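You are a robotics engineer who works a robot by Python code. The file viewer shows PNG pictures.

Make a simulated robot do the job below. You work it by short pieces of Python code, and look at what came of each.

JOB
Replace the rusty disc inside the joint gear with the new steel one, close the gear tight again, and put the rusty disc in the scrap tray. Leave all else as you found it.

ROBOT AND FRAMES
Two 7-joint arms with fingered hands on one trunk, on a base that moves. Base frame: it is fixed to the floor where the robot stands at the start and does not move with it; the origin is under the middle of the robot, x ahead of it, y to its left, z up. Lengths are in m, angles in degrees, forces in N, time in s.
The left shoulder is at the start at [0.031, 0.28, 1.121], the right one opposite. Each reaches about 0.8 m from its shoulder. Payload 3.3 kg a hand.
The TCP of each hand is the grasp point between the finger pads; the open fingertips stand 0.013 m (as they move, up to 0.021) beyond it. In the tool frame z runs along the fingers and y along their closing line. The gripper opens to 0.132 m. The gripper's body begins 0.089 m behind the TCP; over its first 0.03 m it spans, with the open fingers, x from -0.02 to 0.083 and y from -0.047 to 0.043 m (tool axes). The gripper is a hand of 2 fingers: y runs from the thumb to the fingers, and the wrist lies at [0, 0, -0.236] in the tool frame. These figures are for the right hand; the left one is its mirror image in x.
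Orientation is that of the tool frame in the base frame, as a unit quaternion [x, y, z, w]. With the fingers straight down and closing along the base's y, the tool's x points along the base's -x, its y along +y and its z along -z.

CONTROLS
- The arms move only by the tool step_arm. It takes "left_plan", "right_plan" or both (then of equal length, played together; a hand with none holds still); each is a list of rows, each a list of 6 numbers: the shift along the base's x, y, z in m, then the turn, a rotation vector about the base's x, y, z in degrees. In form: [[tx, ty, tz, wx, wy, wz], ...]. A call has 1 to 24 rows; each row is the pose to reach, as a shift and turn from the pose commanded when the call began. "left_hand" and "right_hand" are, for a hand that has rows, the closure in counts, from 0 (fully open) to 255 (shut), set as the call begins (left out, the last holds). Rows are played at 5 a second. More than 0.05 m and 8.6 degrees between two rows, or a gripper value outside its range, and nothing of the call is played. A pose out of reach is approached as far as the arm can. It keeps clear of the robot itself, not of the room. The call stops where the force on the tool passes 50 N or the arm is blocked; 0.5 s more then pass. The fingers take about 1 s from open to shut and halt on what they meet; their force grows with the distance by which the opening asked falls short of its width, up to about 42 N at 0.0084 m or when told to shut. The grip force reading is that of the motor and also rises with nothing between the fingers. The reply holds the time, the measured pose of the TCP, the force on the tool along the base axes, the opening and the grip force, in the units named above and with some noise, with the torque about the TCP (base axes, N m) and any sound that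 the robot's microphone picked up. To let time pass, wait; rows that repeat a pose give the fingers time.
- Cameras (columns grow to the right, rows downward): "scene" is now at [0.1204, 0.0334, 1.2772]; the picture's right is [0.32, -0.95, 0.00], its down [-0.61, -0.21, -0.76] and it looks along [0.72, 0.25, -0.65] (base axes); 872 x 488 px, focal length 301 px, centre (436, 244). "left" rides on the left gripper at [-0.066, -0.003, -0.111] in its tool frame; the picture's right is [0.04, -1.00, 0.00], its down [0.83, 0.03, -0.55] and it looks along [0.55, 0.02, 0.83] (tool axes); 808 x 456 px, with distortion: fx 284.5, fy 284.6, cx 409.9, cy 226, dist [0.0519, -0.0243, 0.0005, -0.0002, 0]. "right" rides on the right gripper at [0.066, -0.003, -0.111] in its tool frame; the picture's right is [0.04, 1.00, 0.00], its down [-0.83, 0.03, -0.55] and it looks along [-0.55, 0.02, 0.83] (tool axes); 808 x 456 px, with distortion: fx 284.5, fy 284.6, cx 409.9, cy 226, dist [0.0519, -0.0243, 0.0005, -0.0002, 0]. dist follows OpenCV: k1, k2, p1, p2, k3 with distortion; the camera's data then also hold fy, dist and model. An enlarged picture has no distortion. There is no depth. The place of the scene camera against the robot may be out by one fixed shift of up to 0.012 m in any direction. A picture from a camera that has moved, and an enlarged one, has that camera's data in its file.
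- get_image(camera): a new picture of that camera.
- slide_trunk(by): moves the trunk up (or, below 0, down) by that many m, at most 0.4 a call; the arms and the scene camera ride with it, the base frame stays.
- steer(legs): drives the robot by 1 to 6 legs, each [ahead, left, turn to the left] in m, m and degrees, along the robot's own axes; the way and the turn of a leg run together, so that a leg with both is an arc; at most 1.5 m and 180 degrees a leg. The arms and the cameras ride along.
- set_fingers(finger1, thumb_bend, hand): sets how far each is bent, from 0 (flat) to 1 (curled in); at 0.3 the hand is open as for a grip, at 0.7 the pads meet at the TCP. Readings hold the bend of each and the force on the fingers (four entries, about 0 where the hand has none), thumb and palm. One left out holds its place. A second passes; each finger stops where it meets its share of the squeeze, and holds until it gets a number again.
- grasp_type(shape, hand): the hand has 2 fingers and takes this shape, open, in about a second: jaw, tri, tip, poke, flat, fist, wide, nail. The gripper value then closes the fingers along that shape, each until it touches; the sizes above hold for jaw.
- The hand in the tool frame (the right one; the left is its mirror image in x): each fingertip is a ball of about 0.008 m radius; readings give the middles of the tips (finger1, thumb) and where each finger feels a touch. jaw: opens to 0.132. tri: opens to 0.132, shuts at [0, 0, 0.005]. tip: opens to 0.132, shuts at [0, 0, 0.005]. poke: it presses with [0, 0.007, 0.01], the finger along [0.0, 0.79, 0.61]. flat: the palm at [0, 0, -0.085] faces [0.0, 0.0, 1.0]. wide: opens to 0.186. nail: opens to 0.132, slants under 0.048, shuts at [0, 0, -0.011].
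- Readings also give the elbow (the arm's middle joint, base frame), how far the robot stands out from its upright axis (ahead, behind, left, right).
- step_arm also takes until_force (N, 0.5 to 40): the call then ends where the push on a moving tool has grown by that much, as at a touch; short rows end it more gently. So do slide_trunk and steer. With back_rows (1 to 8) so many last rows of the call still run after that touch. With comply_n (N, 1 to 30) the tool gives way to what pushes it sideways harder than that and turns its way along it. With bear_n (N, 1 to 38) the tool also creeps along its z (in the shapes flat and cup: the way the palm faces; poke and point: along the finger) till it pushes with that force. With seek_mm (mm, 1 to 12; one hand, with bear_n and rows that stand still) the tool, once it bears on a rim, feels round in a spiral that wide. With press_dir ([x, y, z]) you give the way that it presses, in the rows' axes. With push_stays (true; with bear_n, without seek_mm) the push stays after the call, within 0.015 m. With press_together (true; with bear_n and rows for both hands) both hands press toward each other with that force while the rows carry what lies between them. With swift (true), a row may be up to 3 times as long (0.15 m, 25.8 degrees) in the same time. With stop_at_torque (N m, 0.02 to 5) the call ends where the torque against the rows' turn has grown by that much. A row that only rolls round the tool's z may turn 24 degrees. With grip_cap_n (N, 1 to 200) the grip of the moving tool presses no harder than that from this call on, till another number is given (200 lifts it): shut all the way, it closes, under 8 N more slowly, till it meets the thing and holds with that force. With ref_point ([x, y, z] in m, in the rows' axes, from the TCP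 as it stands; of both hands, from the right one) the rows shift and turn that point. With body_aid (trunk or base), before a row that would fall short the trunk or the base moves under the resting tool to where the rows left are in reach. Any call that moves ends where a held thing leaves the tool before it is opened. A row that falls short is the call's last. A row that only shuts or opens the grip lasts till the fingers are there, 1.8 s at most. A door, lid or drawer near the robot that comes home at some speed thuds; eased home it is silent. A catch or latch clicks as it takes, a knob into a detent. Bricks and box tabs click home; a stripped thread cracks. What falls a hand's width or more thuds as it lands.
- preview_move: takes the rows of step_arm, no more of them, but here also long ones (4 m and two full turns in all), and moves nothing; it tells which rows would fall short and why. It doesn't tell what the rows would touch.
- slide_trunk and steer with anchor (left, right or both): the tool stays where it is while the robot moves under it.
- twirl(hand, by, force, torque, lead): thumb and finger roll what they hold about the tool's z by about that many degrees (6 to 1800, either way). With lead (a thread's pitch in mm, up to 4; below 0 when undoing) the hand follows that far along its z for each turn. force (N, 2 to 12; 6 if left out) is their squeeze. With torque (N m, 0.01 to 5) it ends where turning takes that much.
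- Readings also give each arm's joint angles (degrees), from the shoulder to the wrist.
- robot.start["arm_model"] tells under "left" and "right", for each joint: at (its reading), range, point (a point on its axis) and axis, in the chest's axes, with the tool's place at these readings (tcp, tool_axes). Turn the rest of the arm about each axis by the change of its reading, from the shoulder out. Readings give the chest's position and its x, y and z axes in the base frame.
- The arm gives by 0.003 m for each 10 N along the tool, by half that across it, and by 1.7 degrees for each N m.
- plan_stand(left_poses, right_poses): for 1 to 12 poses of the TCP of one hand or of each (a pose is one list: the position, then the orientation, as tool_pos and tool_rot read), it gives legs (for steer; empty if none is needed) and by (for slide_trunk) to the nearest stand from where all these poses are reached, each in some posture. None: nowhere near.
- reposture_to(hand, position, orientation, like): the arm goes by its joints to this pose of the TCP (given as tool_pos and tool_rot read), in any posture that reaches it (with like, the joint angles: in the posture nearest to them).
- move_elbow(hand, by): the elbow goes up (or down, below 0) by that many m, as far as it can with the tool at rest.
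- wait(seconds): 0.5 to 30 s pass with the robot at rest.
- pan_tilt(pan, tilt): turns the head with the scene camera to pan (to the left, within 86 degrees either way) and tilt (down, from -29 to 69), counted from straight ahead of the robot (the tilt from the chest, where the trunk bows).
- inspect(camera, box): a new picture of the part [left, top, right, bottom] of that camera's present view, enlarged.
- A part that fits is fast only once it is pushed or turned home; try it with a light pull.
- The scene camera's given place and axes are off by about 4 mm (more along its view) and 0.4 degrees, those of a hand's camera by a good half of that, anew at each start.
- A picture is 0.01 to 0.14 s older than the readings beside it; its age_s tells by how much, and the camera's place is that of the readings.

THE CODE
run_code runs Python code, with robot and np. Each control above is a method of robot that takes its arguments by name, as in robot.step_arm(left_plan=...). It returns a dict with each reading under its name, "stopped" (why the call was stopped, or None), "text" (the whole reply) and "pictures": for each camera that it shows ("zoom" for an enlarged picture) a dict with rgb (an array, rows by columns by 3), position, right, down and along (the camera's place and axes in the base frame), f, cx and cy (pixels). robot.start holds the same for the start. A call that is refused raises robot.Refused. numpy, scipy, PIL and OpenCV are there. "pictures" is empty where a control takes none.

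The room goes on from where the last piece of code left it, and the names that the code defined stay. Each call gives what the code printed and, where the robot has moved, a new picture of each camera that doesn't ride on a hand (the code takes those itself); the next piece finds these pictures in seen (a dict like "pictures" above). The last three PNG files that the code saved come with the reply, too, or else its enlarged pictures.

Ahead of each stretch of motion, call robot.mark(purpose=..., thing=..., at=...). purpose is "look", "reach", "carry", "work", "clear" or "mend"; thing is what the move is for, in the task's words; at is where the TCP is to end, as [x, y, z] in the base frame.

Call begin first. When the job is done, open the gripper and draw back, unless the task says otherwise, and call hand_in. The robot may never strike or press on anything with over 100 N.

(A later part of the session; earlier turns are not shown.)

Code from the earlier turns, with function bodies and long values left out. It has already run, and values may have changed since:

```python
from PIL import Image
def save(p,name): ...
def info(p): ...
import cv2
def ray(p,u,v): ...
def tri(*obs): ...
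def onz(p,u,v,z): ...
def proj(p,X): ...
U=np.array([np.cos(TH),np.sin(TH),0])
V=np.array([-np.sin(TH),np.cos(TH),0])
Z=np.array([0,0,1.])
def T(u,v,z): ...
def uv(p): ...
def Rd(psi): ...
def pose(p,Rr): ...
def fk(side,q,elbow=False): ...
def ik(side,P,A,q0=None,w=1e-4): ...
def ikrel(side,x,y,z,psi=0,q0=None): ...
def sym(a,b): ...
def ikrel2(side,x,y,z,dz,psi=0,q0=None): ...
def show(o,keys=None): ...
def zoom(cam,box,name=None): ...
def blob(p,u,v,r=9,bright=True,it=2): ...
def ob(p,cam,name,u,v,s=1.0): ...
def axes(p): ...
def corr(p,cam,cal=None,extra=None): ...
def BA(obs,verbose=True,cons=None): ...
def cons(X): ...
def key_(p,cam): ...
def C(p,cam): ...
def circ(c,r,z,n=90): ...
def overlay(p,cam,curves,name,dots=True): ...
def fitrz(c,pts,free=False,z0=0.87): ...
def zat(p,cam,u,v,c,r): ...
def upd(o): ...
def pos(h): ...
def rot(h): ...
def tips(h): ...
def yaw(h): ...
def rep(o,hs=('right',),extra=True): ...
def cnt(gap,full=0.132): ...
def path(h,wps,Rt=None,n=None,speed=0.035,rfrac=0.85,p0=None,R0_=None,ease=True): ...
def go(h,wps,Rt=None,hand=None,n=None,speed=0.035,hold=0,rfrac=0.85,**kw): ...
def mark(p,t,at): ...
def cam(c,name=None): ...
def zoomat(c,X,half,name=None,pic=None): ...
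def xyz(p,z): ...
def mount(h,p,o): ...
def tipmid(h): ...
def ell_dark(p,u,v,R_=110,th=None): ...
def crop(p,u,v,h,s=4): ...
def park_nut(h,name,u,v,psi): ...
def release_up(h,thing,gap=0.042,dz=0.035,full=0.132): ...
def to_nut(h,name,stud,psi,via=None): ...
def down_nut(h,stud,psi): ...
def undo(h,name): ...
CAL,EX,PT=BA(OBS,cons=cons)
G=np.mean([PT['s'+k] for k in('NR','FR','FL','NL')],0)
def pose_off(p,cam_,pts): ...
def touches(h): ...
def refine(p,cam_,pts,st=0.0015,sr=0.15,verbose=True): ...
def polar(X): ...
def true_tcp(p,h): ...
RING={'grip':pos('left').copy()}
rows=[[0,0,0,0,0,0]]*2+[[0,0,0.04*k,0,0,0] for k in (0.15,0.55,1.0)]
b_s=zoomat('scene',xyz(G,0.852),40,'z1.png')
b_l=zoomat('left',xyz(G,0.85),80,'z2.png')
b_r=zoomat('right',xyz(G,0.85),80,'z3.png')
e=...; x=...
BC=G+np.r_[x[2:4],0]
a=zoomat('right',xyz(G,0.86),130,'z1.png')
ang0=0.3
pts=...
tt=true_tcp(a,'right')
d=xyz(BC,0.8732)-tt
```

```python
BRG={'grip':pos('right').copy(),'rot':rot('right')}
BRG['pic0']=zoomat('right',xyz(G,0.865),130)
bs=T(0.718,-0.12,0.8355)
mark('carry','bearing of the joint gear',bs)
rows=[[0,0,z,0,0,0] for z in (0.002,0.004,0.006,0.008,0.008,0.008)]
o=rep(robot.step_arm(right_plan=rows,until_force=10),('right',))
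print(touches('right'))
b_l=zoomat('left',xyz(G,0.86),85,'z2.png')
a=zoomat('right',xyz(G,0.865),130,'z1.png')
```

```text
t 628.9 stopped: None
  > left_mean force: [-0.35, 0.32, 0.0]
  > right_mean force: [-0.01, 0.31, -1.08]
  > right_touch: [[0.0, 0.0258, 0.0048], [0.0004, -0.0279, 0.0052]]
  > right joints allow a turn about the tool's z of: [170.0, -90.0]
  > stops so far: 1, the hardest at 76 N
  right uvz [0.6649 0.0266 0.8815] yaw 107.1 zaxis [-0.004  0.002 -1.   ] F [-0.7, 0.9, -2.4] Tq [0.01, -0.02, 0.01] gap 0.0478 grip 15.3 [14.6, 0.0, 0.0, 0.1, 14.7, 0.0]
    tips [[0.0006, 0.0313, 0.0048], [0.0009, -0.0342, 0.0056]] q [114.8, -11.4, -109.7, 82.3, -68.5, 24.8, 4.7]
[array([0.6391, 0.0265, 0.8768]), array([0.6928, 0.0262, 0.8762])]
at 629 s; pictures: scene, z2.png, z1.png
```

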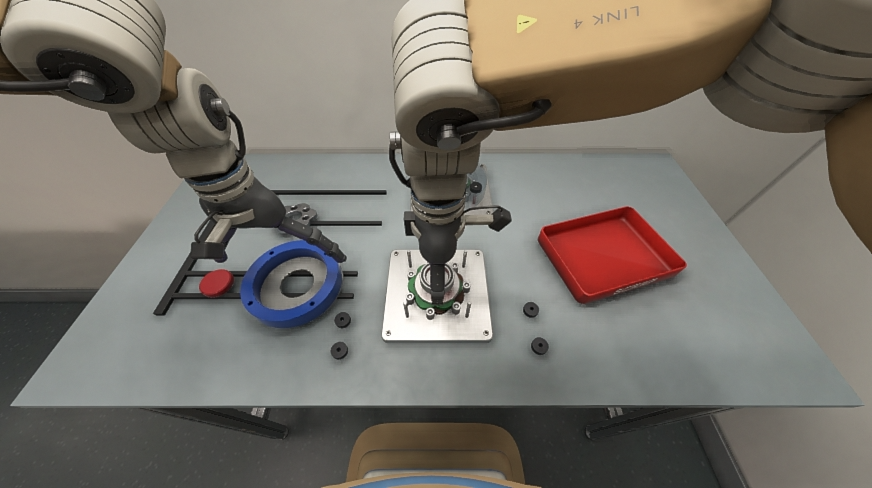

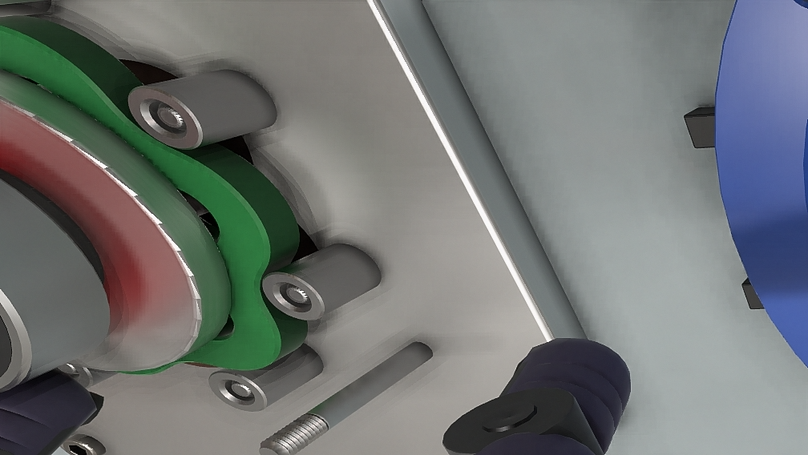

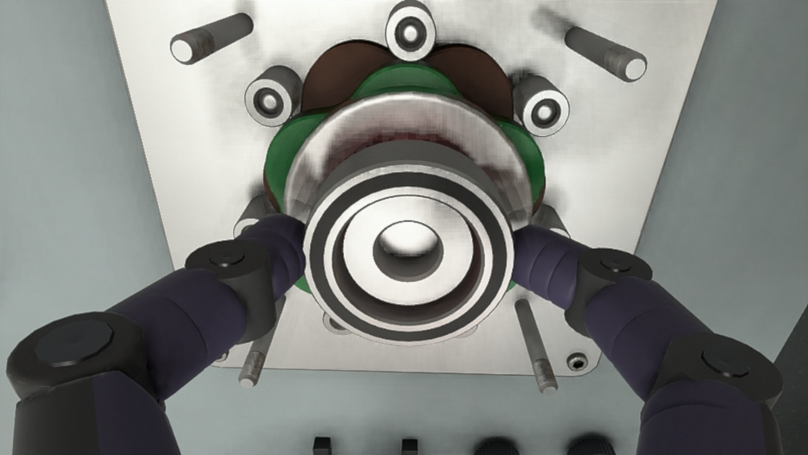

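```python
p=pos('right')
up=[[0,0,z,0,0,0] for z in (0.004,0.010,0.017)]
rows=path('right',[p+Z*0.027-V*0.012,T(0.70,-0.075,0.906),xyz(bs,0.880),xyz(bs,0.848)],Rd(107),p0=p+Z*0.017,speed=0.025)
rows=up+[[r[0],r[1],r[2]+0.017]+r[3:] for r in rows]
o=rep(robot.step_arm(right_plan=rows),('right',))
if not o['stopped']:
    o=go('right',[xyz(bs,0.830)],Rd(107),n=7,until_force=2.5)
    print(touches('right'))
a=zoomat('right',pos('right'),130,'z1.png')
h_s=zoomat('scene',xyz(G,0.852),40,'z2.png')
```

```text
t 632.6 stopped: None
  > right_touch: [[-0.0006, 0.0253, 0.0046], [-0.0004, -0.0285, 0.0059]]
  > right joints allow a turn about the tool's z of: [190.0, -170.0]
  > stops so far: 1, the hardest at 76 N
  right uvz [ 0.7168 -0.1208  0.8477] yaw 107.2 zaxis [ 0.002 -0.003 -1.   ] F [0.1, 0.4, -1.5] Tq [0.01, 0.01, 0.04] gap 0.0478 grip 15.4 [14.4, 0.0, 0.0, 0.0, 14.4, 0.0]
    tips [[0.0006, 0.0313, 0.0048], [0.0009, -0.0342, 0.0056]] q [112.1, 11.3, -118.6, 91.8, -64.9, 18.0, -10.1]
t 634.5 stopped: stopped in row 7 (right hand): the force on the tool changed by as much as was asked; the commanded pose now lies on the row's line, as far along as the tool got
  > right_touch: [[0.0, 0.0266, 0.0052], [-0.0001, -0.0279, 0.0054]]
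  > right joints allow a turn about the tool's z of: [190.0, -170.0]
  > stops so far: 1, the hardest at 76 N
  > stopped in row 7 (right hand): the force on the tool changed by as much as was asked; the commanded pose now lies on the row's line, as far along as the tool got
  right uvz [ 0.7191 -0.1194  0.8352] yaw 106.6 zaxis [ 0.001  0.006 -1.   ] F [-0.1, 0.2, 0.1] Tq [-0.02, 0.05, 0.0] gap 0.0478 grip 15.0 [14.4, 0.0, 0.0, 0.1, 14.6, 0.0]
    tips [[0.0006, 0.0313, 0.0048], [0.0009, -0.0342, 0.0056]] q [110.2, 11.3, -119.0, 90.9, -63.9, 16.7, -10.3]
[array([ 0.6925, -0.1191,  0.83  ]), array([ 0.747 , -0.1194,  0.8298])]
at 635 s; pictures: scene, z1.png, z2.png
```

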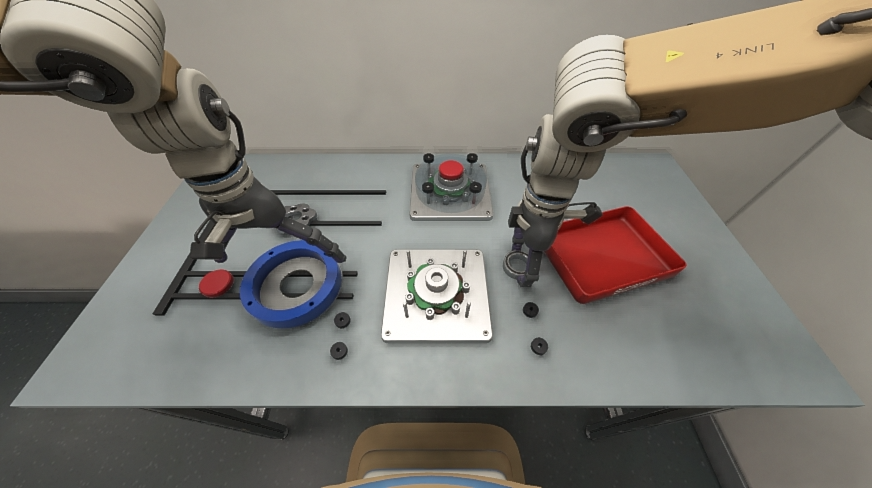

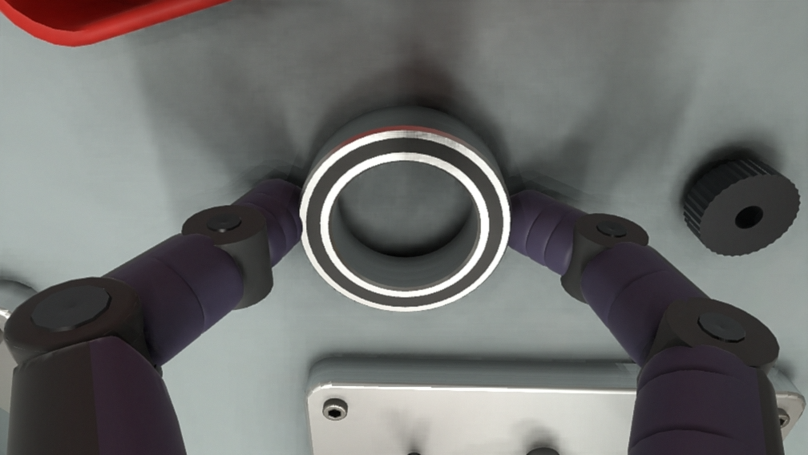

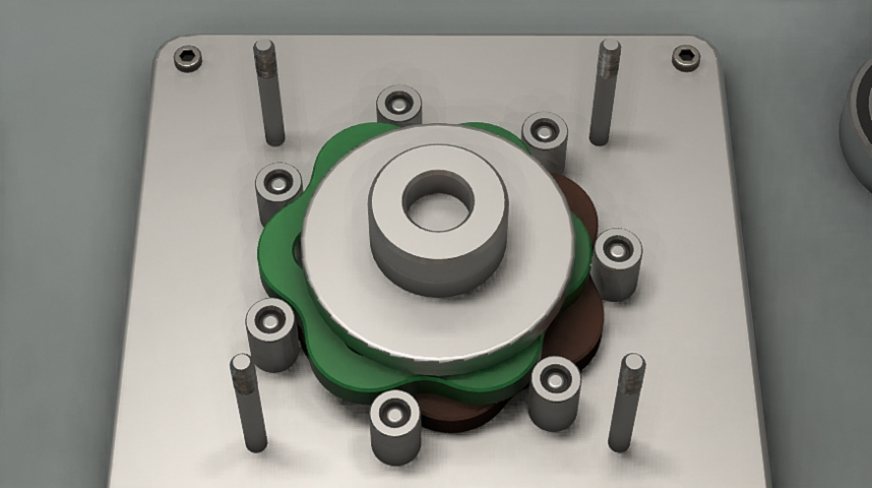

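```python
BRG['spot']=pos('right').copy();BRG['spotrot']=rot('right')
p=pos('right');end=T(0.705,-0.16,0.925)
mark('clear','bearing of the joint gear',end)
rows=[[0,0,0,0,0,0]]*2+path('right',[p+Z*0.04,end],Rd(107),speed=0.03)
rep(robot.step_arm(right_plan=rows,right_hand=cnt(0.072)),('right',),False)
refine(h_s,'scene',{'sFL':(263,45),'sFR':(611,45),'sNL':(241,361),'sNR':(633,361),'bFL':(188,55.5),'bFR':(686,55.5)})
qs=C(h_s,'scene')
HC=np.mean([onz(qs,*p_,0.8755) for p_ in [(372,201),(505,201),(438,145),(438,259)]],0);print('hub',uv(HC),uv(G))
mark('reach','output flange of the joint gear',xyz(HC,0.873))
rep(robot.grasp_type(shape='tip',hand='left'),('left',),False)
o=go('left',[T(0.677,0.19,0.915),T(0.667,0.06,0.915),xyz(HC,0.896)],Rd(197),hand=cnt(0.052),hold=1)
a=zoomat('left',xyz(G,0.86),130,'z1.png')
```

```text
t 637.0 stopped: None
  > right joints allow a turn about the tool's z of: [180.0, -170.0]
  > stops so far: 1, the hardest at 76 N
  right uvz [ 0.7044 -0.1603  0.926 ] yaw 107.2 zaxis [ 0.001 -0.002 -1.   ] F [0.2, 0.2, 0.5] Tq [-0.01, 0.0, -0.01] gap 0.0725 grip 0.1 [0.1, 0.0, 0.0, 0.1, 0.0, 0.0]
refine scene [-0.  -0.5  0.6] [-0.03  0.02  0.04] res 0.96
hub [0.666  0.0259 0.8755] [0.6663 0.0262 0.8787]
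t 637.9 stopped: None
  > stops so far: 1, the hardest at 76 N
  left uvz [0.683  0.2631 0.8959] yaw -163.3 zaxis [-0.001 -0.006 -1.   ] F [-0.2, 0.7, 0.6] Tq [0.01, 0.02, -0.04] gap 0.1321 grip 0.1 [0.1, 0.0, 0.0, 0.1, 0.0, 0.0]
t 641.1 stopped: None
  > left joints allow a turn about the tool's z of: [40.0, -80.0]
  > stops so far: 1, the hardest at 76 N
  left uvz [0.6631 0.026  0.8943] yaw -162.9 zaxis [ 0.004 -0.003 -1.   ] F [-0.1, 0.4, -0.3] Tq [-0.02, 0.0, 0.01] gap 0.0511 grip 0.0 [0.1, 0.0, 0.0, 0.0, 0.0, 0.1]
    tips [[0.0001, 0.0342, 0.0058], [-0.0003, -0.0351, 0.0053]] q [116.0, -12.8, -108.0, 80.0, -70.7, 26.0, 93.6]
at 641 s; pictures: scene, z1.png
```

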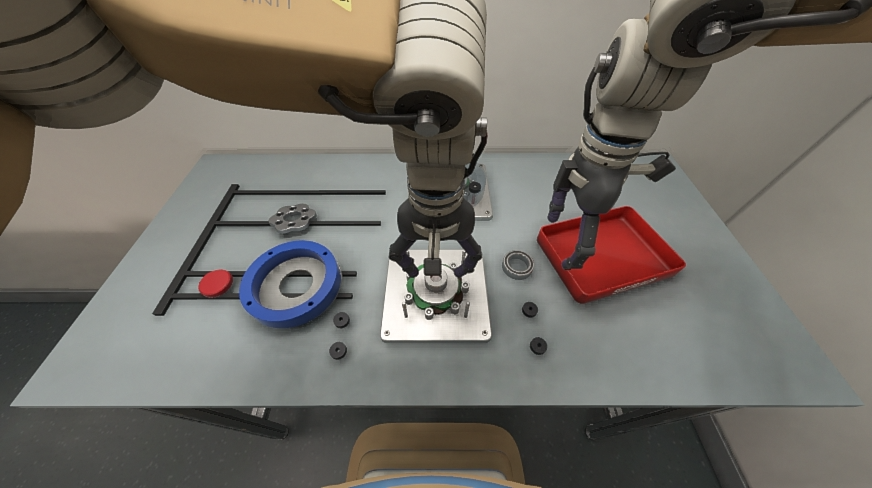

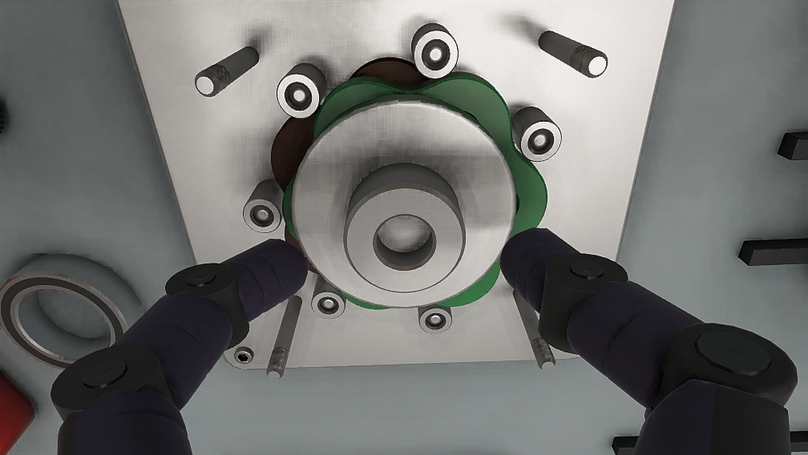

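```python
def cblob(p,u,v,rmm,X,q,search=9):
    """centre of a bright spot of radius rmm with a darker surround, near (u,v)"""
    g=np.asarray(p['rgb']).astype(np.float32).mean(2)
    dist=(X-q['position'])@q['along'];s=p['f']/dist/1000*rmm
    dog=cv2.GaussianBlur(g,(0,0),s*0.55)-cv2.GaussianBlur(g,(0,0),s*1.1)
    x0,y0=int(round(u-.5)),int(round(v-.5))
    if min(x0,y0)<search+3 or x0>g.shape[1]-search-4 or y0>g.shape[0]-search-4: return None
    w=dog[y0-search:y0+search+1,x0-search:x0+search+1];iy,ix=np.unravel_index(w.argmax(),w.shape)
    if iy in(0,2*search) or ix in(0,2*search) or w.max()<8: return None
    dx=(w[iy,ix-1]-w[iy,ix+1])/(2*(w[iy,ix-1]-2*w[iy,ix]+w[iy,ix+1]));dy=(w[iy-1,ix]-w[iy+1,ix])/(2*(w[iy-1,ix]-2*w[iy,ix]+w[iy+1,ix]))
    return (x0-search+ix+dx+.5,y0-search+iy+dy+.5)
def auto(p,cam_,names,name=None,search=9,guess=None):
    if guess: refine(p,cam_,guess,verbose=False)
    q=C(p,cam_);pts={}
    for n in names:
        u,v=proj(q,PT[n]);b=cblob(p,u,v,2.1 if n[0]=='s' else 1.6,PT[n],q,search)
        if b is not None: pts[n]=b
    for it in range(3):
        refine(p,cam_,pts,verbose=False);q=C(p,cam_)
        res={n:np.linalg.norm(proj(q,PT[n])-pts[n]) for n in pts};w=max(res,key=res.get)
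        if res[w]>2.5 and len(pts)>3: pts.pop(w)
        else: break
    refine(p,cam_,pts);print({n:round(float(res[n]),1) for n in pts})
    if name: overlay(p,cam_,[np.array([PT[n] for n in names])],name)
    return pts
PINS=['p%d'%i for i in range(7)]
pts=auto(a,'left',['sNR','sNL','p0','p1','p2','p3','p4','p5'],'z1.png',guess={'sNR':(204,87),'sNL':(597,66),'p4':(436,54),'p1':(329,303)})
tt=true_tcp(a,'left');print(uv(tt))
qa=C(a,'left')
print('hub',uv(np.mean([onz(qa,*p_,0.8755) for p_ in [(347,238),(462,238)]],0)),uv(np.mean([onz(qa,*p_,0.8755) for p_ in [(405,189),(405,292)]],0)))
mesh1=a
```

```text
refine left [ 0.9 -0.1  0.8] [ 0.02 -0.08 -0.05] res 0.72
{'sNR': 0.4, 'sNL': 0.5, 'p0': 0.7, 'p1': 0.3, 'p2': 0.1, 'p3': 0.3, 'p4': 0.1, 'p5': 0.8}
[0.6641 0.0258 0.8952]
hub [0.6646 0.026  0.8755] [0.6665 0.0261 0.8755]
at 641 s; pictures: z1.png
```

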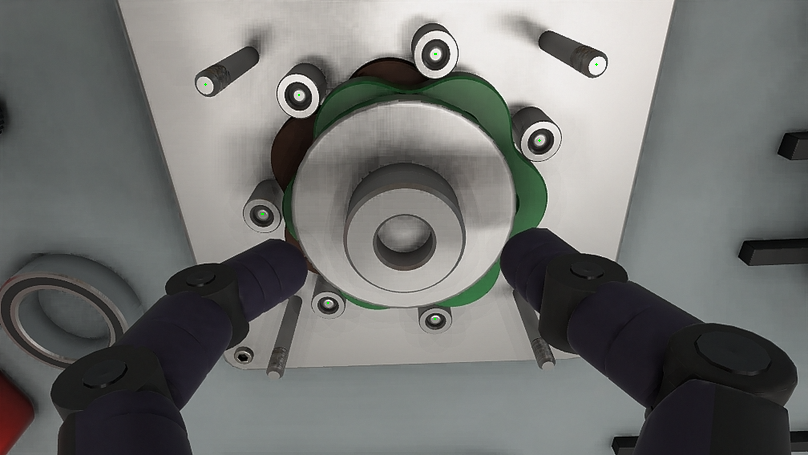

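```python
d=U*0.0012+V*0.0+Z*(0.8732-0.8956)
o=go('left',[pos('left')+d*[1,1,0.5],pos('left')+d],Rd(197),n=4,until_force=6)
o=rep(robot.step_arm(left_plan=[[0]*6]*2,left_hand=255,grip_cap_n=20),('left',))
print(touches('left'))
FLG={'grip':pos('left').copy(),'rot':rot('left')}
FLG['pic0']=zoomat('left',xyz(G,0.86),130)
fs=T(0.762,0.168,0.8595)
mark('carry','output flange of the joint gear',fs)
rows=[[0,0,z,0,0,0] for z in (0.002,0.004,0.006,0.008,0.008,0.008)]
o=rep(robot.step_arm(left_plan=rows,until_force=8),('left',))
print(touches('left'))
a=zoomat('left',xyz(G,0.86),130,'z1.png')
b=zoomat('right',xyz(G,0.855),60,'z2.png')
```

```text
t 642.4 stopped: None
  > left joints allow a turn about the tool's z of: [40.0, -80.0]
  > stops so far: 1, the hardest at 76 N
  left uvz [0.6663 0.0268 0.8744] yaw -163.1 zaxis [-0.004  0.001 -1.   ] F [0.8, -0.3, -0.2] Tq [-0.02, 0.02, -0.02] gap 0.0511 grip 0.0 [0.0, 0.0, 0.0, 0.0, 0.0, 0.1]
    tips [[0.0001, 0.0342, 0.0058], [-0.0003, -0.0351, 0.0053]] q [113.2, -13.2, -109.6, 79.3, -69.5, 24.3, 93.0]
t 644.1 stopped: None
  > left_mean force: [-0.16, 0.22, 0.27]
  > left_touch: [[-0.0005, 0.0178, 0.0055], [-0.0009, -0.0169, 0.0052]]
  > right_mean force: [-0.09, 0.01, -0.17]
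  > left joints allow a turn about the tool's z of: [40.0, -80.0]
  > stops so far: 1, the hardest at 76 N
  left uvz [0.6657 0.0262 0.8741] yaw -163.1 zaxis [-0.004  0.001 -1.   ] F [-0.3, 0.0, 0.4] Tq [0.01, -0.02, 0.0] gap 0.0308 grip 8.7 [9.0, 0.0, 0.1, 0.0, 8.9, 0.0]
    tips [[-0.0004, 0.024, 0.0053], [-0.0007, -0.0228, 0.005]] q [113.2, -13.2, -109.7, 79.2, -69.5, 24.2, 93.0]
[array([0.6651, 0.0084, 0.8686]), array([0.6648, 0.0431, 0.8689])]
t 645.8 stopped: None
  > left_mean force: [0.31, 0.21, -1.44]
  > left_touch: [[-0.0008, 0.0176, 0.006], [-0.0009, -0.018, 0.0051]]
  > right_mean force: [-0.03, -0.01, -0.18]
  > left joints allow a turn about the tool's z of: [40.0, -80.0]
  > stops so far: 1, the hardest at 76 N
  left uvz [0.6668 0.0262 0.8817] yaw -163.0 zaxis [-0.004  0.001 -1.   ] F [0.6, -0.6, -1.9] Tq [0.03, -0.01, 0.0] gap 0.0302 grip 19.5 [16.6, 0.0, 0.0, 0.1, 16.9, 0.0]
    tips [[0.0002, 0.0226, 0.0042], [0.0003, -0.0235, 0.0039]] q [114.2, -13.1, -109.0, 79.2, -70.2, 25.1, 92.8]
[array([0.666 , 0.0086, 0.8757]), array([0.6659, 0.0442, 0.8766])]
at 646 s; pictures: scene, z1.png, z2.png
```

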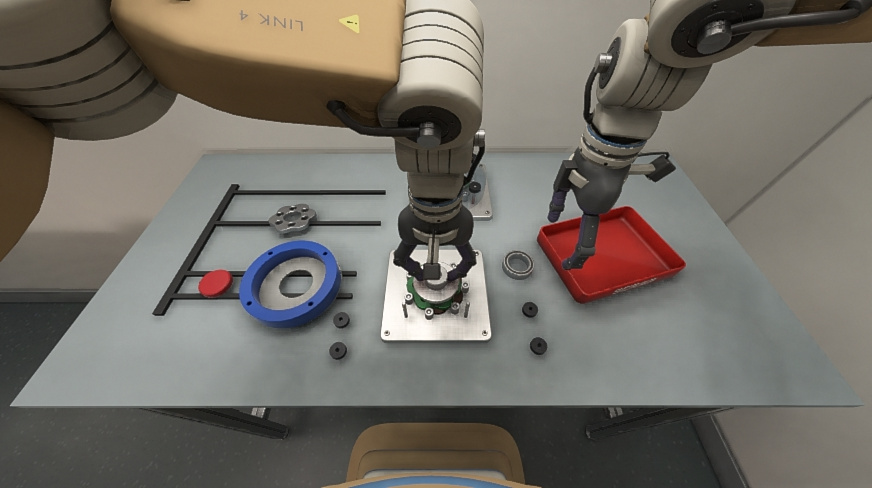

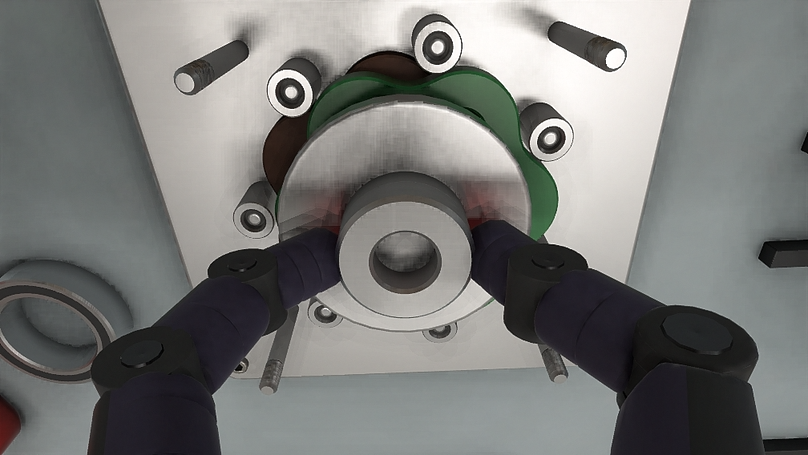

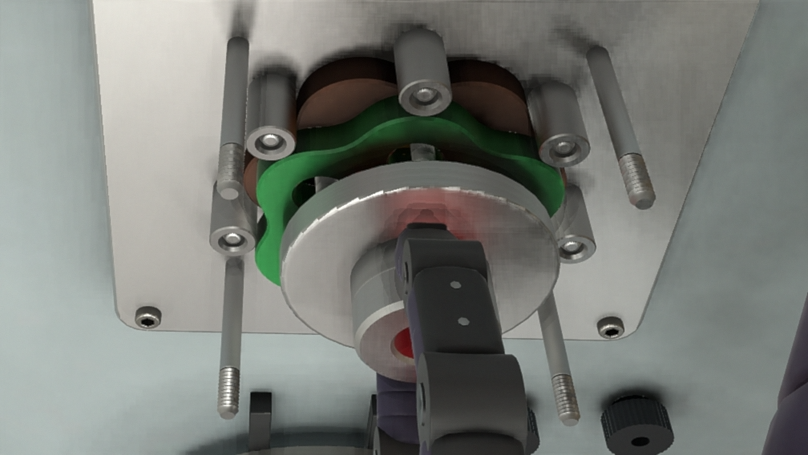

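```python
FLG['free']=pos('left').copy()
rows=[[0,0,z,0,0,0] for z in (0.003,0.008,0.013,0.019,0.026,0.034,0.042)]
o=rep(robot.step_arm(left_plan=rows,until_force=4),('left',))
print(touches('left'))
FLG['up']=pos('left').copy();FLG['uprot']=rot('left')
FLG['picL']=zoomat('left',xyz(G,0.885),130,'z1.png')
FLG['picR']=zoomat('right',xyz(G,0.875),70,'z2.png')
FLG['picS']=zoomat('scene',xyz(G,0.87),45,'z3.png')
```

```text
t 647.9 stopped: None
  > left_touch: [[-0.0008, 0.018, 0.0044], [0.0, -0.0175, 0.0043]]
  > left joints allow a turn about the tool's z of: [30.0, -80.0]
  > stops so far: 1, the hardest at 76 N
  left uvz [0.667  0.0266 0.9231] yaw -163.1 zaxis [-0.004  0.001 -1.   ] F [-0.1, -0.1, -1.7] Tq [0.01, 0.02, -0.01] gap 0.0301 grip 20.6 [17.6, 0.0, 0.0, 0.1, 17.7, 0.0]
    tips [[0.0002, 0.0226, 0.0042], [0.0003, -0.0214, 0.0047]] q [119.9, -13.1, -107.5, 78.1, -72.0, 30.9, 91.5]
[array([0.6662, 0.0086, 0.9187]), array([0.667 , 0.0441, 0.9188])]
at 648 s; pictures: scene, z1.png, z2.png, z3.png
```

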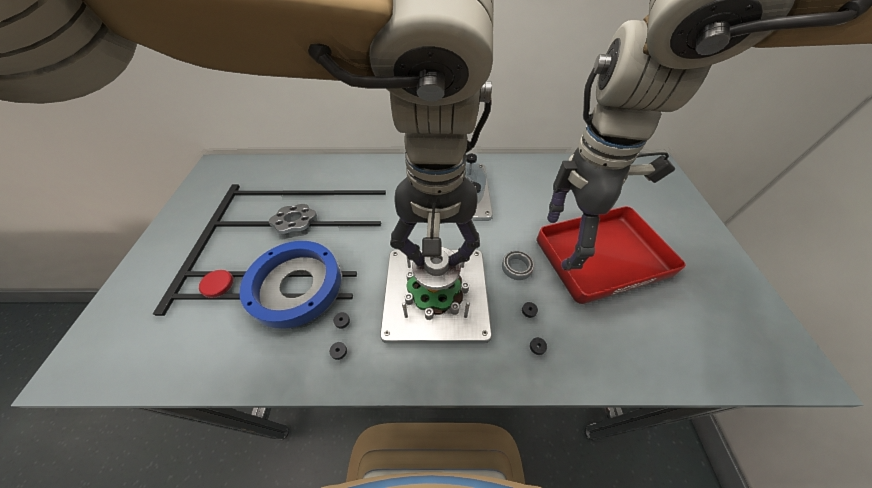

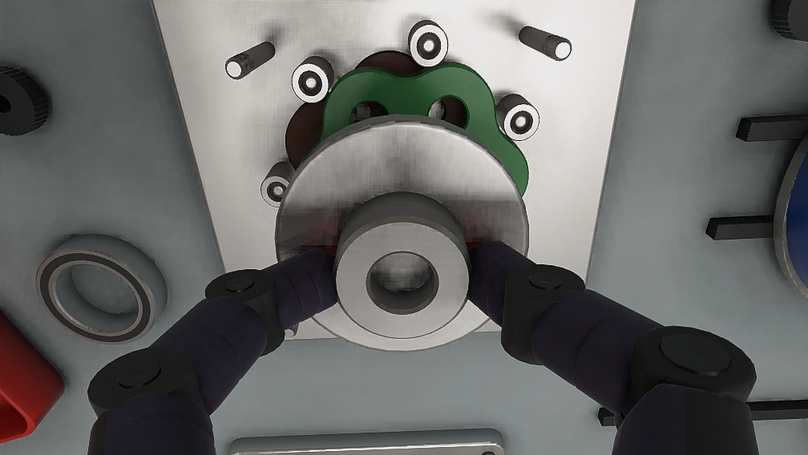

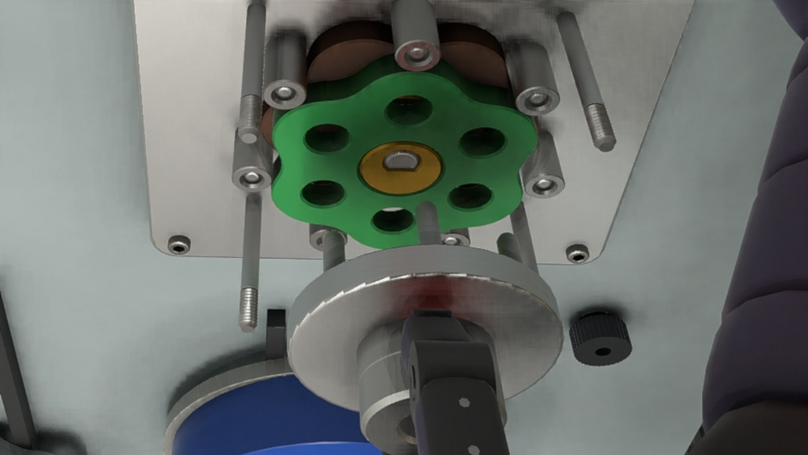

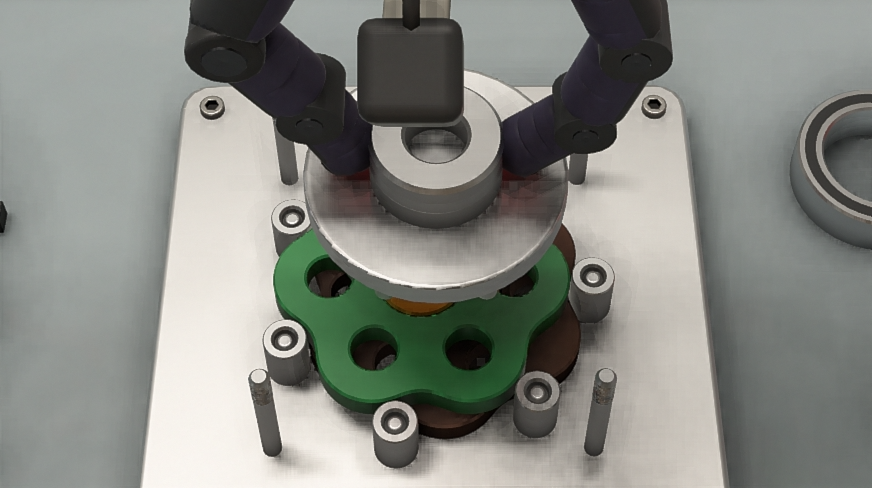

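```python
o=go('left',[T(0.685,0.06,0.931),T(0.745,0.145,0.922),xyz(fs,0.895),xyz(fs,0.872)],Rd(197),speed=0.025)
if not o['stopped']:
    o=go('left',[xyz(fs,0.854)],Rd(197),n=7,until_force=2.5)
    print(touches('left'))
a=zoomat('left',pos('left'),130,'z1.png')
g_s=zoomat('scene',xyz(G,0.848),36,'z2.png')
g_r=zoomat('right',xyz(G,0.848),50,'z3.png')
```

```text
t 651.1 stopped: None
  > left_touch: [[0.0, 0.0186, 0.0052], [-0.0009, -0.0171, 0.0054]]
  > left joints allow a turn about the tool's z of: [260.0, -110.0]
  > stops so far: 1, the hardest at 76 N
  left uvz [0.7628 0.1685 0.8741] yaw -163.1 zaxis [-0.002  0.    -1.   ] F [0.8, -0.1, -1.5] Tq [-0.03, -0.01, 0.03] gap 0.0301 grip 20.1 [17.5, 0.1, 0.0, 0.0, 17.6, 0.0]
    tips [[0.0002, 0.0226, 0.0042], [0.0003, -0.0214, 0.0047]] q [115.0, 3.1, -124.5, 74.3, -63.6, 30.2, 71.1]
t 652.9 stopped: stopped in row 6 (left hand): the force on the tool changed by as much as was asked; the commanded pose now lies on the row's line, as far along as the tool got
  > left_touch: [[-0.0008, 0.0179, 0.0055], [-0.0013, -0.0172, 0.0041]]
  > left joints allow a turn about the tool's z of: [260.0, -110.0]
  > stops so far: 1, the hardest at 76 N
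  > stopped in row 6 (left hand): the force on the tool changed by as much as was asked; the commanded pose now lies on the row's line, as far along as the tool got
  left uvz [0.761  0.1673 0.8586] yaw -163.1 zaxis [-0.002  0.002 -1.   ] F [0.9, 0.7, -0.1] Tq [-0.04, -0.03, 0.0] gap 0.0301 grip 20.2 [18.0, 0.0, 0.0, 0.1, 18.5, 0.1]
    tips [[0.0002, 0.0226, 0.0042], [0.0003, -0.0214, 0.0047]] q [113.3, 3.2, -124.4, 74.7, -62.9, 28.1, 71.7]
[array([0.7601, 0.1494, 0.8531]), array([0.7597, 0.1845, 0.8545])]
at 653 s; pictures: scene, z1.png, z2.png, z3.png
```

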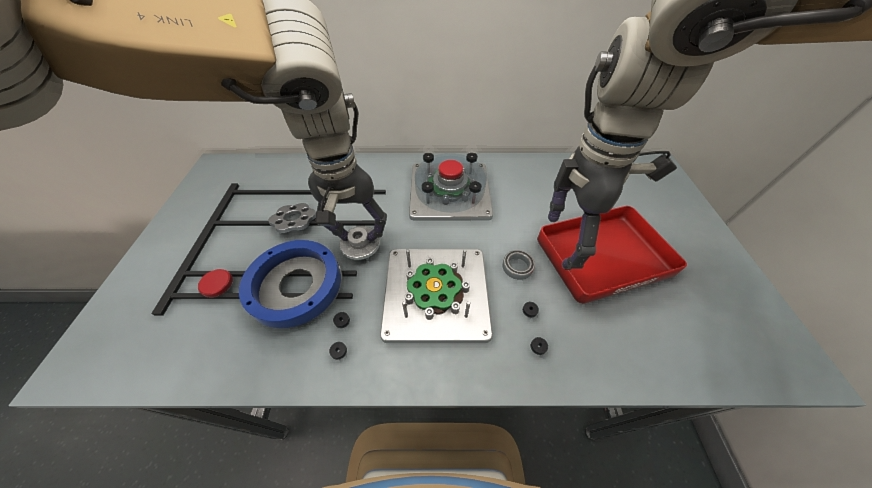

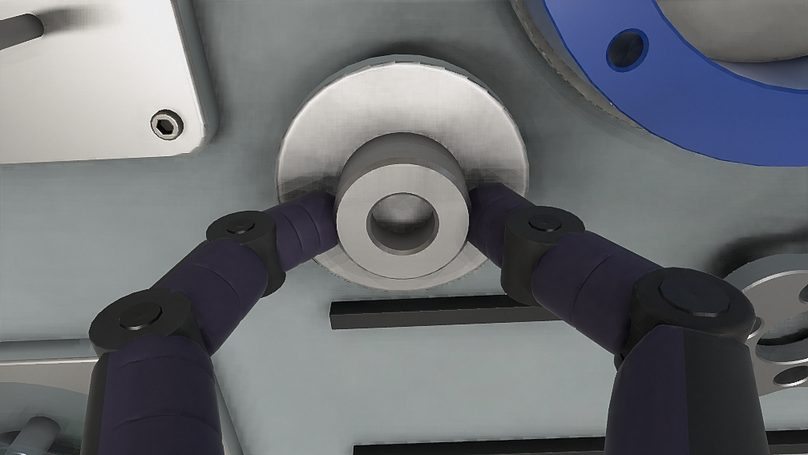

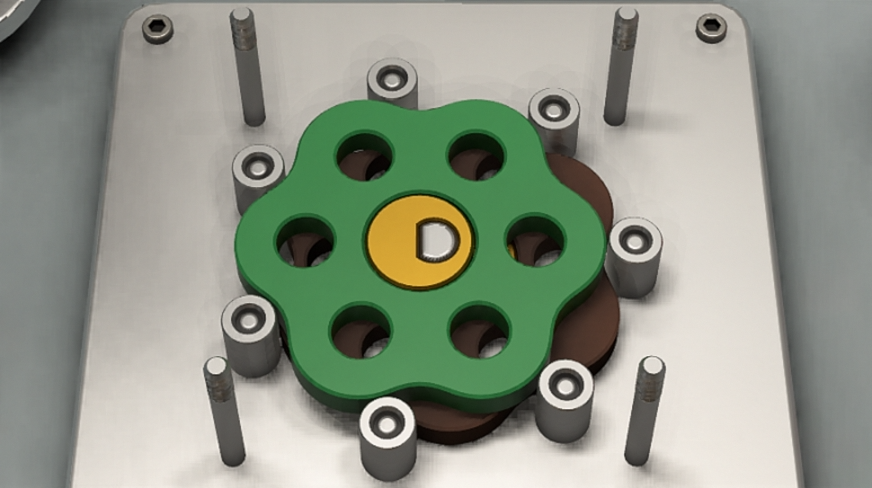

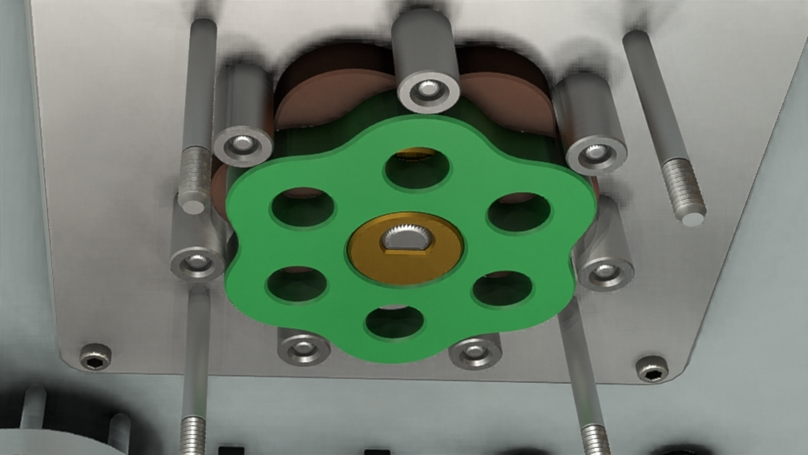

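```python
FLG['spot']=pos('left').copy();FLG['spotrot']=rot('left')
p=pos('left');end=T(0.765,0.235,0.925)
mark('clear','output flange of the joint gear',end)
rows=[[0,0,0,0,0,0]]*2+path('left',[p+Z*0.035,end],Rd(197),speed=0.03)
rep(robot.step_arm(left_plan=rows,left_hand=cnt(0.052)),('left',),False)
auto(g_s,'scene',['sNR','sNL','sFR','sFL']+PINS,guess={'sNL':(215.5,365),'sNR':(652,365),'sFL':(242,13),'sFR':(628,13)})
auto(g_r,'right',PINS,guess={'sFR':(191,206),'sNR':(694,218),'p2':(429,90),'p6':(303,348)})
qs=C(g_s,'scene');qr=C(g_r,'right')
hs_=[(476,153),(536,238.5),(480,329),(360,329),(305,239),(364,153)]
hr_=[(303,208),(418,169),(520,212),(503,289),(395,322),(297,285)]
for a_,b_ in zip(hs_,hr_):
    X,e=tri((qs,*a_),(qr,*b_));print(polar(X),uv(X)-uv(G),e)
X,e=tri((qs,420,240),(qr,405,248));print('cam',uv(X)-uv(G),X[2],e)
nd=zoomat('left',T(0.83,0.315,0.835),75,'z1.png')
nd_s=zoomat('scene',T(0.83,0.315,0.835),24,'z2.png')
```

```text
t 655.7 stopped: None
  > left joints allow a turn about the tool's z of: [250.0, -110.0]
  > stops so far: 1, the hardest at 76 N
  left uvz [0.7647 0.2351 0.9243] yaw -163.1 zaxis [-0.002  0.002 -1.   ] F [-0.6, -1.0, 0.4] Tq [0.02, -0.01, -0.02] gap 0.0514 grip 0.2 [0.0, 0.0, 0.0, 0.1, 0.1, 0.0]
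refine scene [-0.5  0.   0.4] [ 0.   -0.08 -0.03] res 1.44
{'sNR': 0.8, 'sNL': 1.7, 'p0': 0.0, 'p1': 0.2, 'p2': 0.1, 'p3': 0.6, 'p4': 0.8, 'p5': 0.8, 'p6': 0.4}
refine right [0.3 0.2 1.2] [ 0.06 -0.01  0.01] res 0.48
{'p0': 0.2, 'p1': 0.5, 'p2': 0.4, 'p3': 0.5, 'p4': 0.3}
[  0.026  -22.9114   0.8521] [ 0.0239 -0.0101 -0.0266] [0.0002, 0.0002]
[  0.0242 -89.9701   0.8521] [ 0.     -0.0242 -0.0266] [0.0001, 0.0001]
[   0.0262 -156.0461    0.8519] [-0.024  -0.0106 -0.0268] [0.0001, 0.0001]
[  0.0296 144.5875   0.852 ] [-0.0241  0.0172 -0.0267] [0.0001, 0.0001]
[ 0.031  90.6678  0.8521] [-0.0004  0.031  -0.0266] [0.0001, 0.0001]
[ 0.0294 36.3453  0.8523] [ 0.0237  0.0175 -0.0265] [0.0002, 0.0002]
cam [-0.0001  0.0035 -0.0272] 0.8515249782749036 [0.0, 0.0]
at 656 s; pictures: scene, z1.png, z2.png
```

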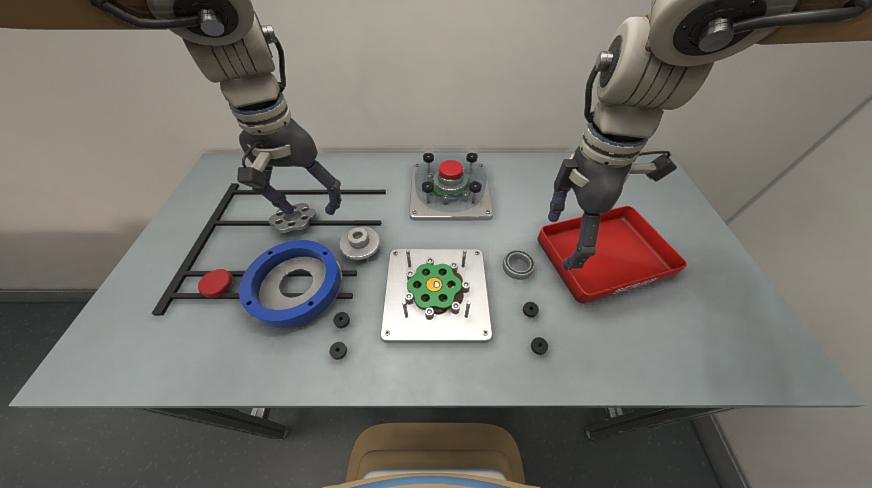

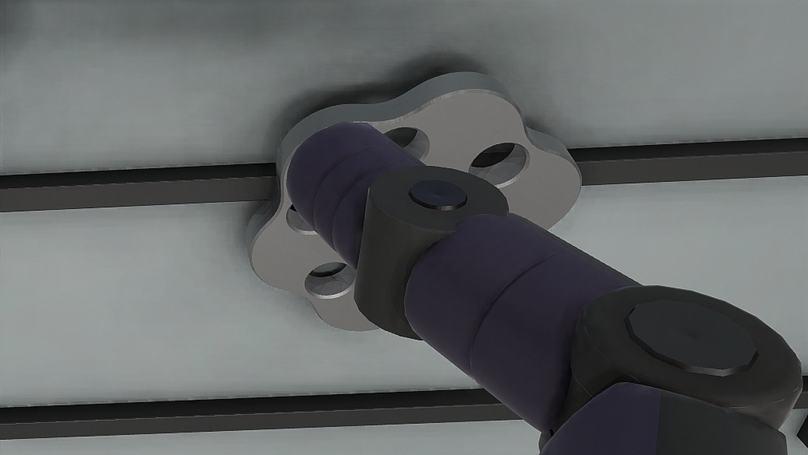

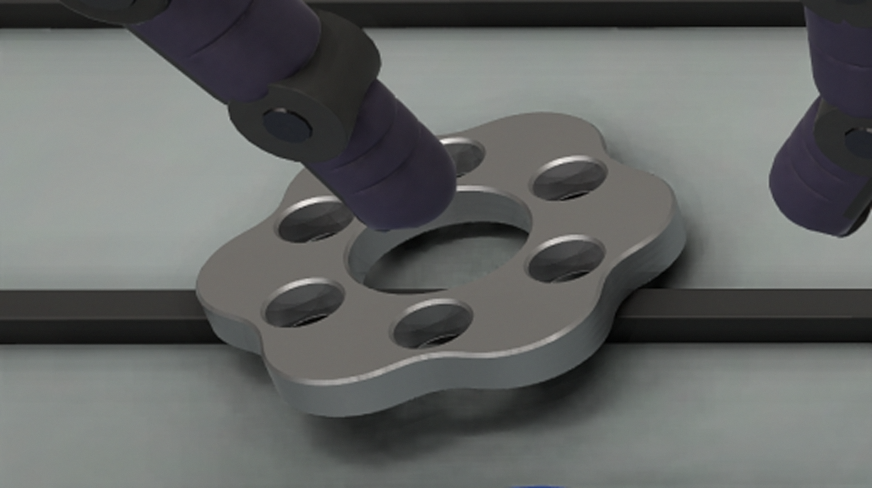

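```python
G2=uv(G)[:2]
def rect(p,cam_,z,c=None,half=0.07,n=700):
    """top view of the plane at height z: rows = -u (far is up), columns = -v"""
    c=G2 if c is None else c
    g=(np.arange(n)+0.5)/n*2*half-half
    uu,vv=np.meshgrid(c[0]-g,c[1]-g,indexing='ij')
    X=uu[...,None]*U+vv[...,None]*V+Z*z
    m=proj(C(p,cam_),X.reshape(-1,3)).reshape(n,n,2).astype(np.float32)-0.5
    return cv2.remap(np.asarray(p['rgb']).astype(np.uint8),m[...,0],m[...,1],cv2.INTER_CUBIC)
im=rect(g_s,'scene',0.852)
f=im.astype(float);gm=((f[...,1]-f[...,0])>30)&(f[...,1]>85)
GC=np.array([-0.0001,0.0034])
rr=[]
for th in np.arange(0,360,2):
    r_=np.arange(0.034,0.05,0.0001);du=GC[0]+r_*np.cos(np.radians(th));dv=GC[1]+r_*np.sin(np.radians(th))
    m=gm[((0.07-du)/0.0002).astype(int),((0.07-dv)/0.0002).astype(int)]
    rr.append(r_[np.argmin(m)] if not m.all() else np.nan)
rr=np.array(rr);ths=np.arange(0,360,2)
far=(np.cos(np.radians(ths))>-0.1)
A=np.c_[[np.ones_like(ths)]+[fn(np.radians(6*k*(ths))) for k in(1,2,3) for fn in(np.cos,np.sin)]].T
co=np.linalg.lstsq(A[far],rr[far],rcond=None)[0];print(co,np.abs(A[far]@co-rr[far]).max(),np.degrees(np.arctan2(co[2],co[1]))/6)
Image.fromarray(np.hstack([im,rect(g_r,'right',0.852)])).save('z1.png')
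print(rr[:31]*1000)
```

```text
[ 0.0401 -0.002  -0.0001 -0.0018 -0.      0.0012  0.    ] 0.0063650440361035995 -29.369555412234153
[36.9 37.  37.2 37.6 38.3 38.9 39.8 40.8 41.3 42.  42.5 42.9 43.3 43.6 43.7 34.  43.8 43.7 43.6 43.3 43.  42.5 42.1 41.4 40.7 40.  38.6 38.4 37.4 37.1 37.2]
at 656 s; pictures: z1.png
```

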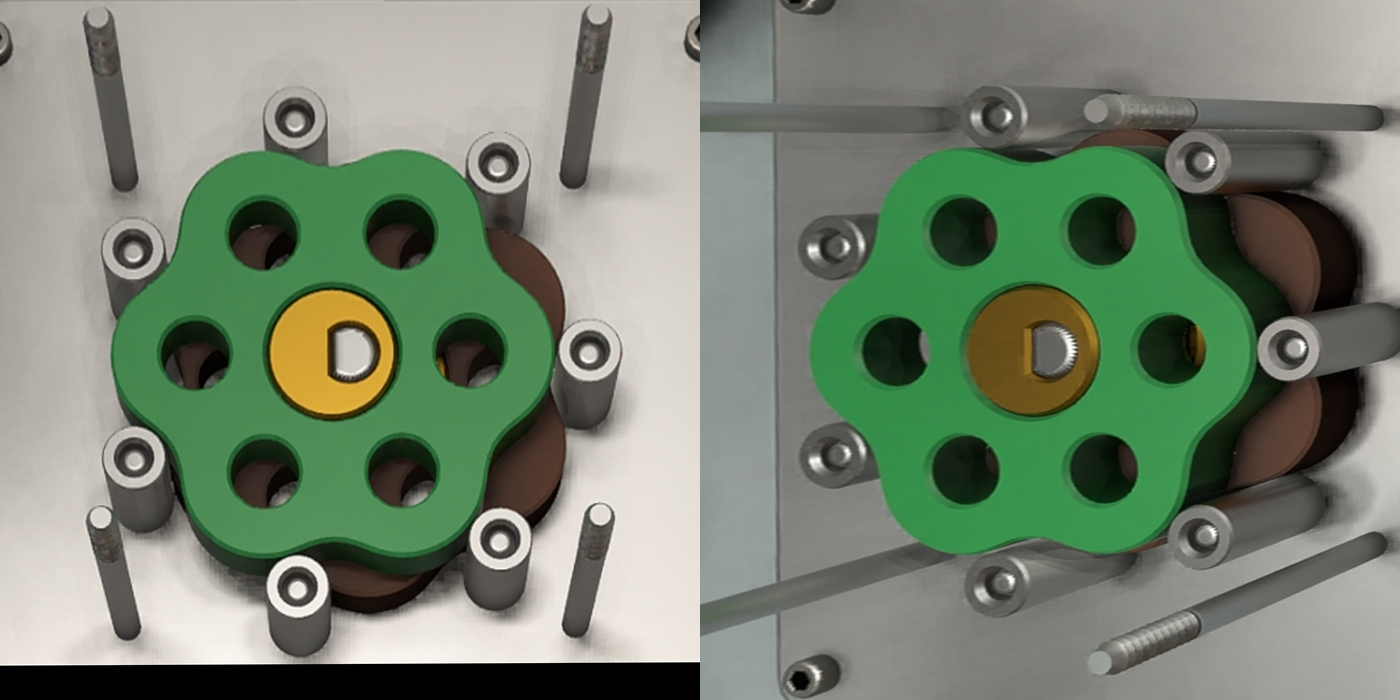

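```python
def cyc(c,phase_lobe,off=0.0075,n=1440):
    t=np.linspace(0,2*np.pi,n,endpoint=False)
    P=np.c_[0.048*np.cos(t)+0.0035*np.cos(7*t),0.048*np.sin(t)+0.0035*np.sin(7*t)]
    D=np.c_[-0.048*np.sin(t)-0.0245*np.sin(7*t),0.048*np.cos(t)+0.0245*np.cos(7*t)];D/=np.linalg.norm(D,axis=1)[:,None]
    N=np.c_[D[:,1],-D[:,0]];P=P-off*N
    a=np.radians(phase_lobe);Rm=np.array([[np.cos(a),-np.sin(a)],[np.sin(a),np.cos(a)]])
    return P@Rm.T+c,N@Rm.T
Pg,Ng=cyc(np.zeros(2),30.4);r_=np.hypot(*Pg.T);t_=np.degrees(np.arctan2(Pg[:,1],Pg[:,0]))%360;o_=np.argsort(t_)
print((np.interp(ths[:31],t_[o_],r_[o_])*1000).round(1))
PINXY=np.array([uv(PT[n])[:2]-G2 for n in PINS]);STUDXY=np.array([uv(PT['s'+k])[:2]-G2 for k in('NR','FR','FL','NL')])
def gripeval(c,ph,al,s,rb=0.007,pre=0.005):
    P,N=cyc(c,ph);B=P+rb*N;a=np.array([np.cos(np.radians(al)),np.sin(np.radians(al))]);nrm=np.array([-a[1],a[0]])
    out=[]
    for sg in(1,-1):
        l=(B-c)@nrm-s;w=(B-c)@a*sg
        i=np.argmin(np.abs(l)+(w<0))
        dev=np.degrees(np.arctan2(N[i]@nrm,N[i]@a*sg))
        seg=B[i]+np.linspace(0,pre,6)[:,None]*a*sg
        cl=np.min(np.linalg.norm(seg[:,None]-PINXY[None],axis=2))-0.0145
        seg=B[i]+np.linspace(0,0.03,10)[:,None]*a*sg
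        cs_=np.min(np.linalg.norm(seg[:,None]-STUDXY[None],axis=2))-0.014
        out.append((dev,cl,cs_,B[i]))
    return out
def search(c,ph):
    res=[]
    for al in np.arange(0,180,2):
        for s in np.arange(-0.016,0.0161,0.001):
            A_,B_=gripeval(c,ph,al,s)
            res.append((al,s*1000,A_[0],B_[0],A_[1]*1000,B_[1]*1000,min(A_[2],B_[2])*1000))
    return np.array(res)
rg=search(GC,30.4)
for smax,dm in((3,25),(6,25),(9,25),(9,15),(12,20),(16,10)):
    ok=rg[(np.abs(rg[:,1])<=smax+.01)&(np.abs(rg[:,2:4]).max(1)<dm)&(rg[:,6]>1)]
    ok=ok[np.argsort(-ok[:,4:6].min(1))][:3];print(smax,dm);print(ok.round(1))
print('rusty');RC=np.array([0.0,-0.0035])
for s in(0,-0.002,-0.003,-0.004,-0.005): print(s,[(round(x[0],1),round(x[1]*1000,1)) for x in gripeval(RC,0.3,0.3,s)])
```

```text
[37.  37.1 37.3 37.7 38.4 39.1 40.  40.8 41.6 42.2 42.8 43.2 43.5 43.8 43.9 44.  44.  43.9 43.6 43.3 42.9 42.4 41.8 41.1 40.3 39.5 38.7 38.  37.5 37.1 37. ]
3 25
[[ 26.    3.    2.1  12.9   3.1   2.5   1.8]
 [156.   -3.   -1.1 -13.9   2.1   3.4   3.1]
 [154.   -3.   -2.8 -11.4   3.5   1.7   1.2]]
6 25
[[156.   -5.   -5.6 -19.6   3.8   5.5   1.3]
 [ 24.    5.    4.9  20.2   3.4   6.    1.8]
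 [158.   -6.   -6.1 -24.5   3.2   5.8   2.3]]
9 25
[[156.   -5.   -5.6 -19.6   3.8   5.5   1.3]
 [ 24.    5.    4.9  20.2   3.4   6.    1.8]
 [158.   -6.   -6.1 -24.5   3.2   5.8   2.3]]
9 15
[[ 26.    3.    2.1  12.9   3.1   2.5   1.8]
 [156.   -3.   -1.1 -13.9   2.1   3.4   3.1]
 [154.   -3.   -2.8 -11.4   3.5   1.7   1.2]]
12 20
[[  0.  -12.    4.5   5.    5.    4.7  24. ]
 [156.   -5.   -5.6 -19.6   3.8   5.5   1.3]
 [  0.  -11.    7.1   7.5   4.    3.7  25. ]]
16 10
[[  0.  -14.   -0.9   0.4   6.8   6.5  21.8]
 [  0.  -15.   -3.   -2.4   6.1   6.5  21. ]
 [  0.  -13.    1.8   3.    6.1   5.4  22.9]]
rusty
0 [(np.float64(-0.0), np.float64(0.3)), (np.float64(0.0), np.float64(0.3))]
-0.002 [(np.float64(-4.5), np.float64(2.1)), (np.float64(-4.5), np.float64(2.1))]
-0.003 [(np.float64(-7.6), np.float64(3.2)), (np.float64(-7.6), np.float64(3.2))]
-0.004 [(np.float64(-9.8), np.float64(4.1)), (np.float64(-9.8), np.float64(4.1))]
-0.005 [(np.float64(-12.1), np.float64(4.9)), (np.float64(-12.1), np.float64(4.9))]
at 656 s; pictures: none, as the robot has not moved
```

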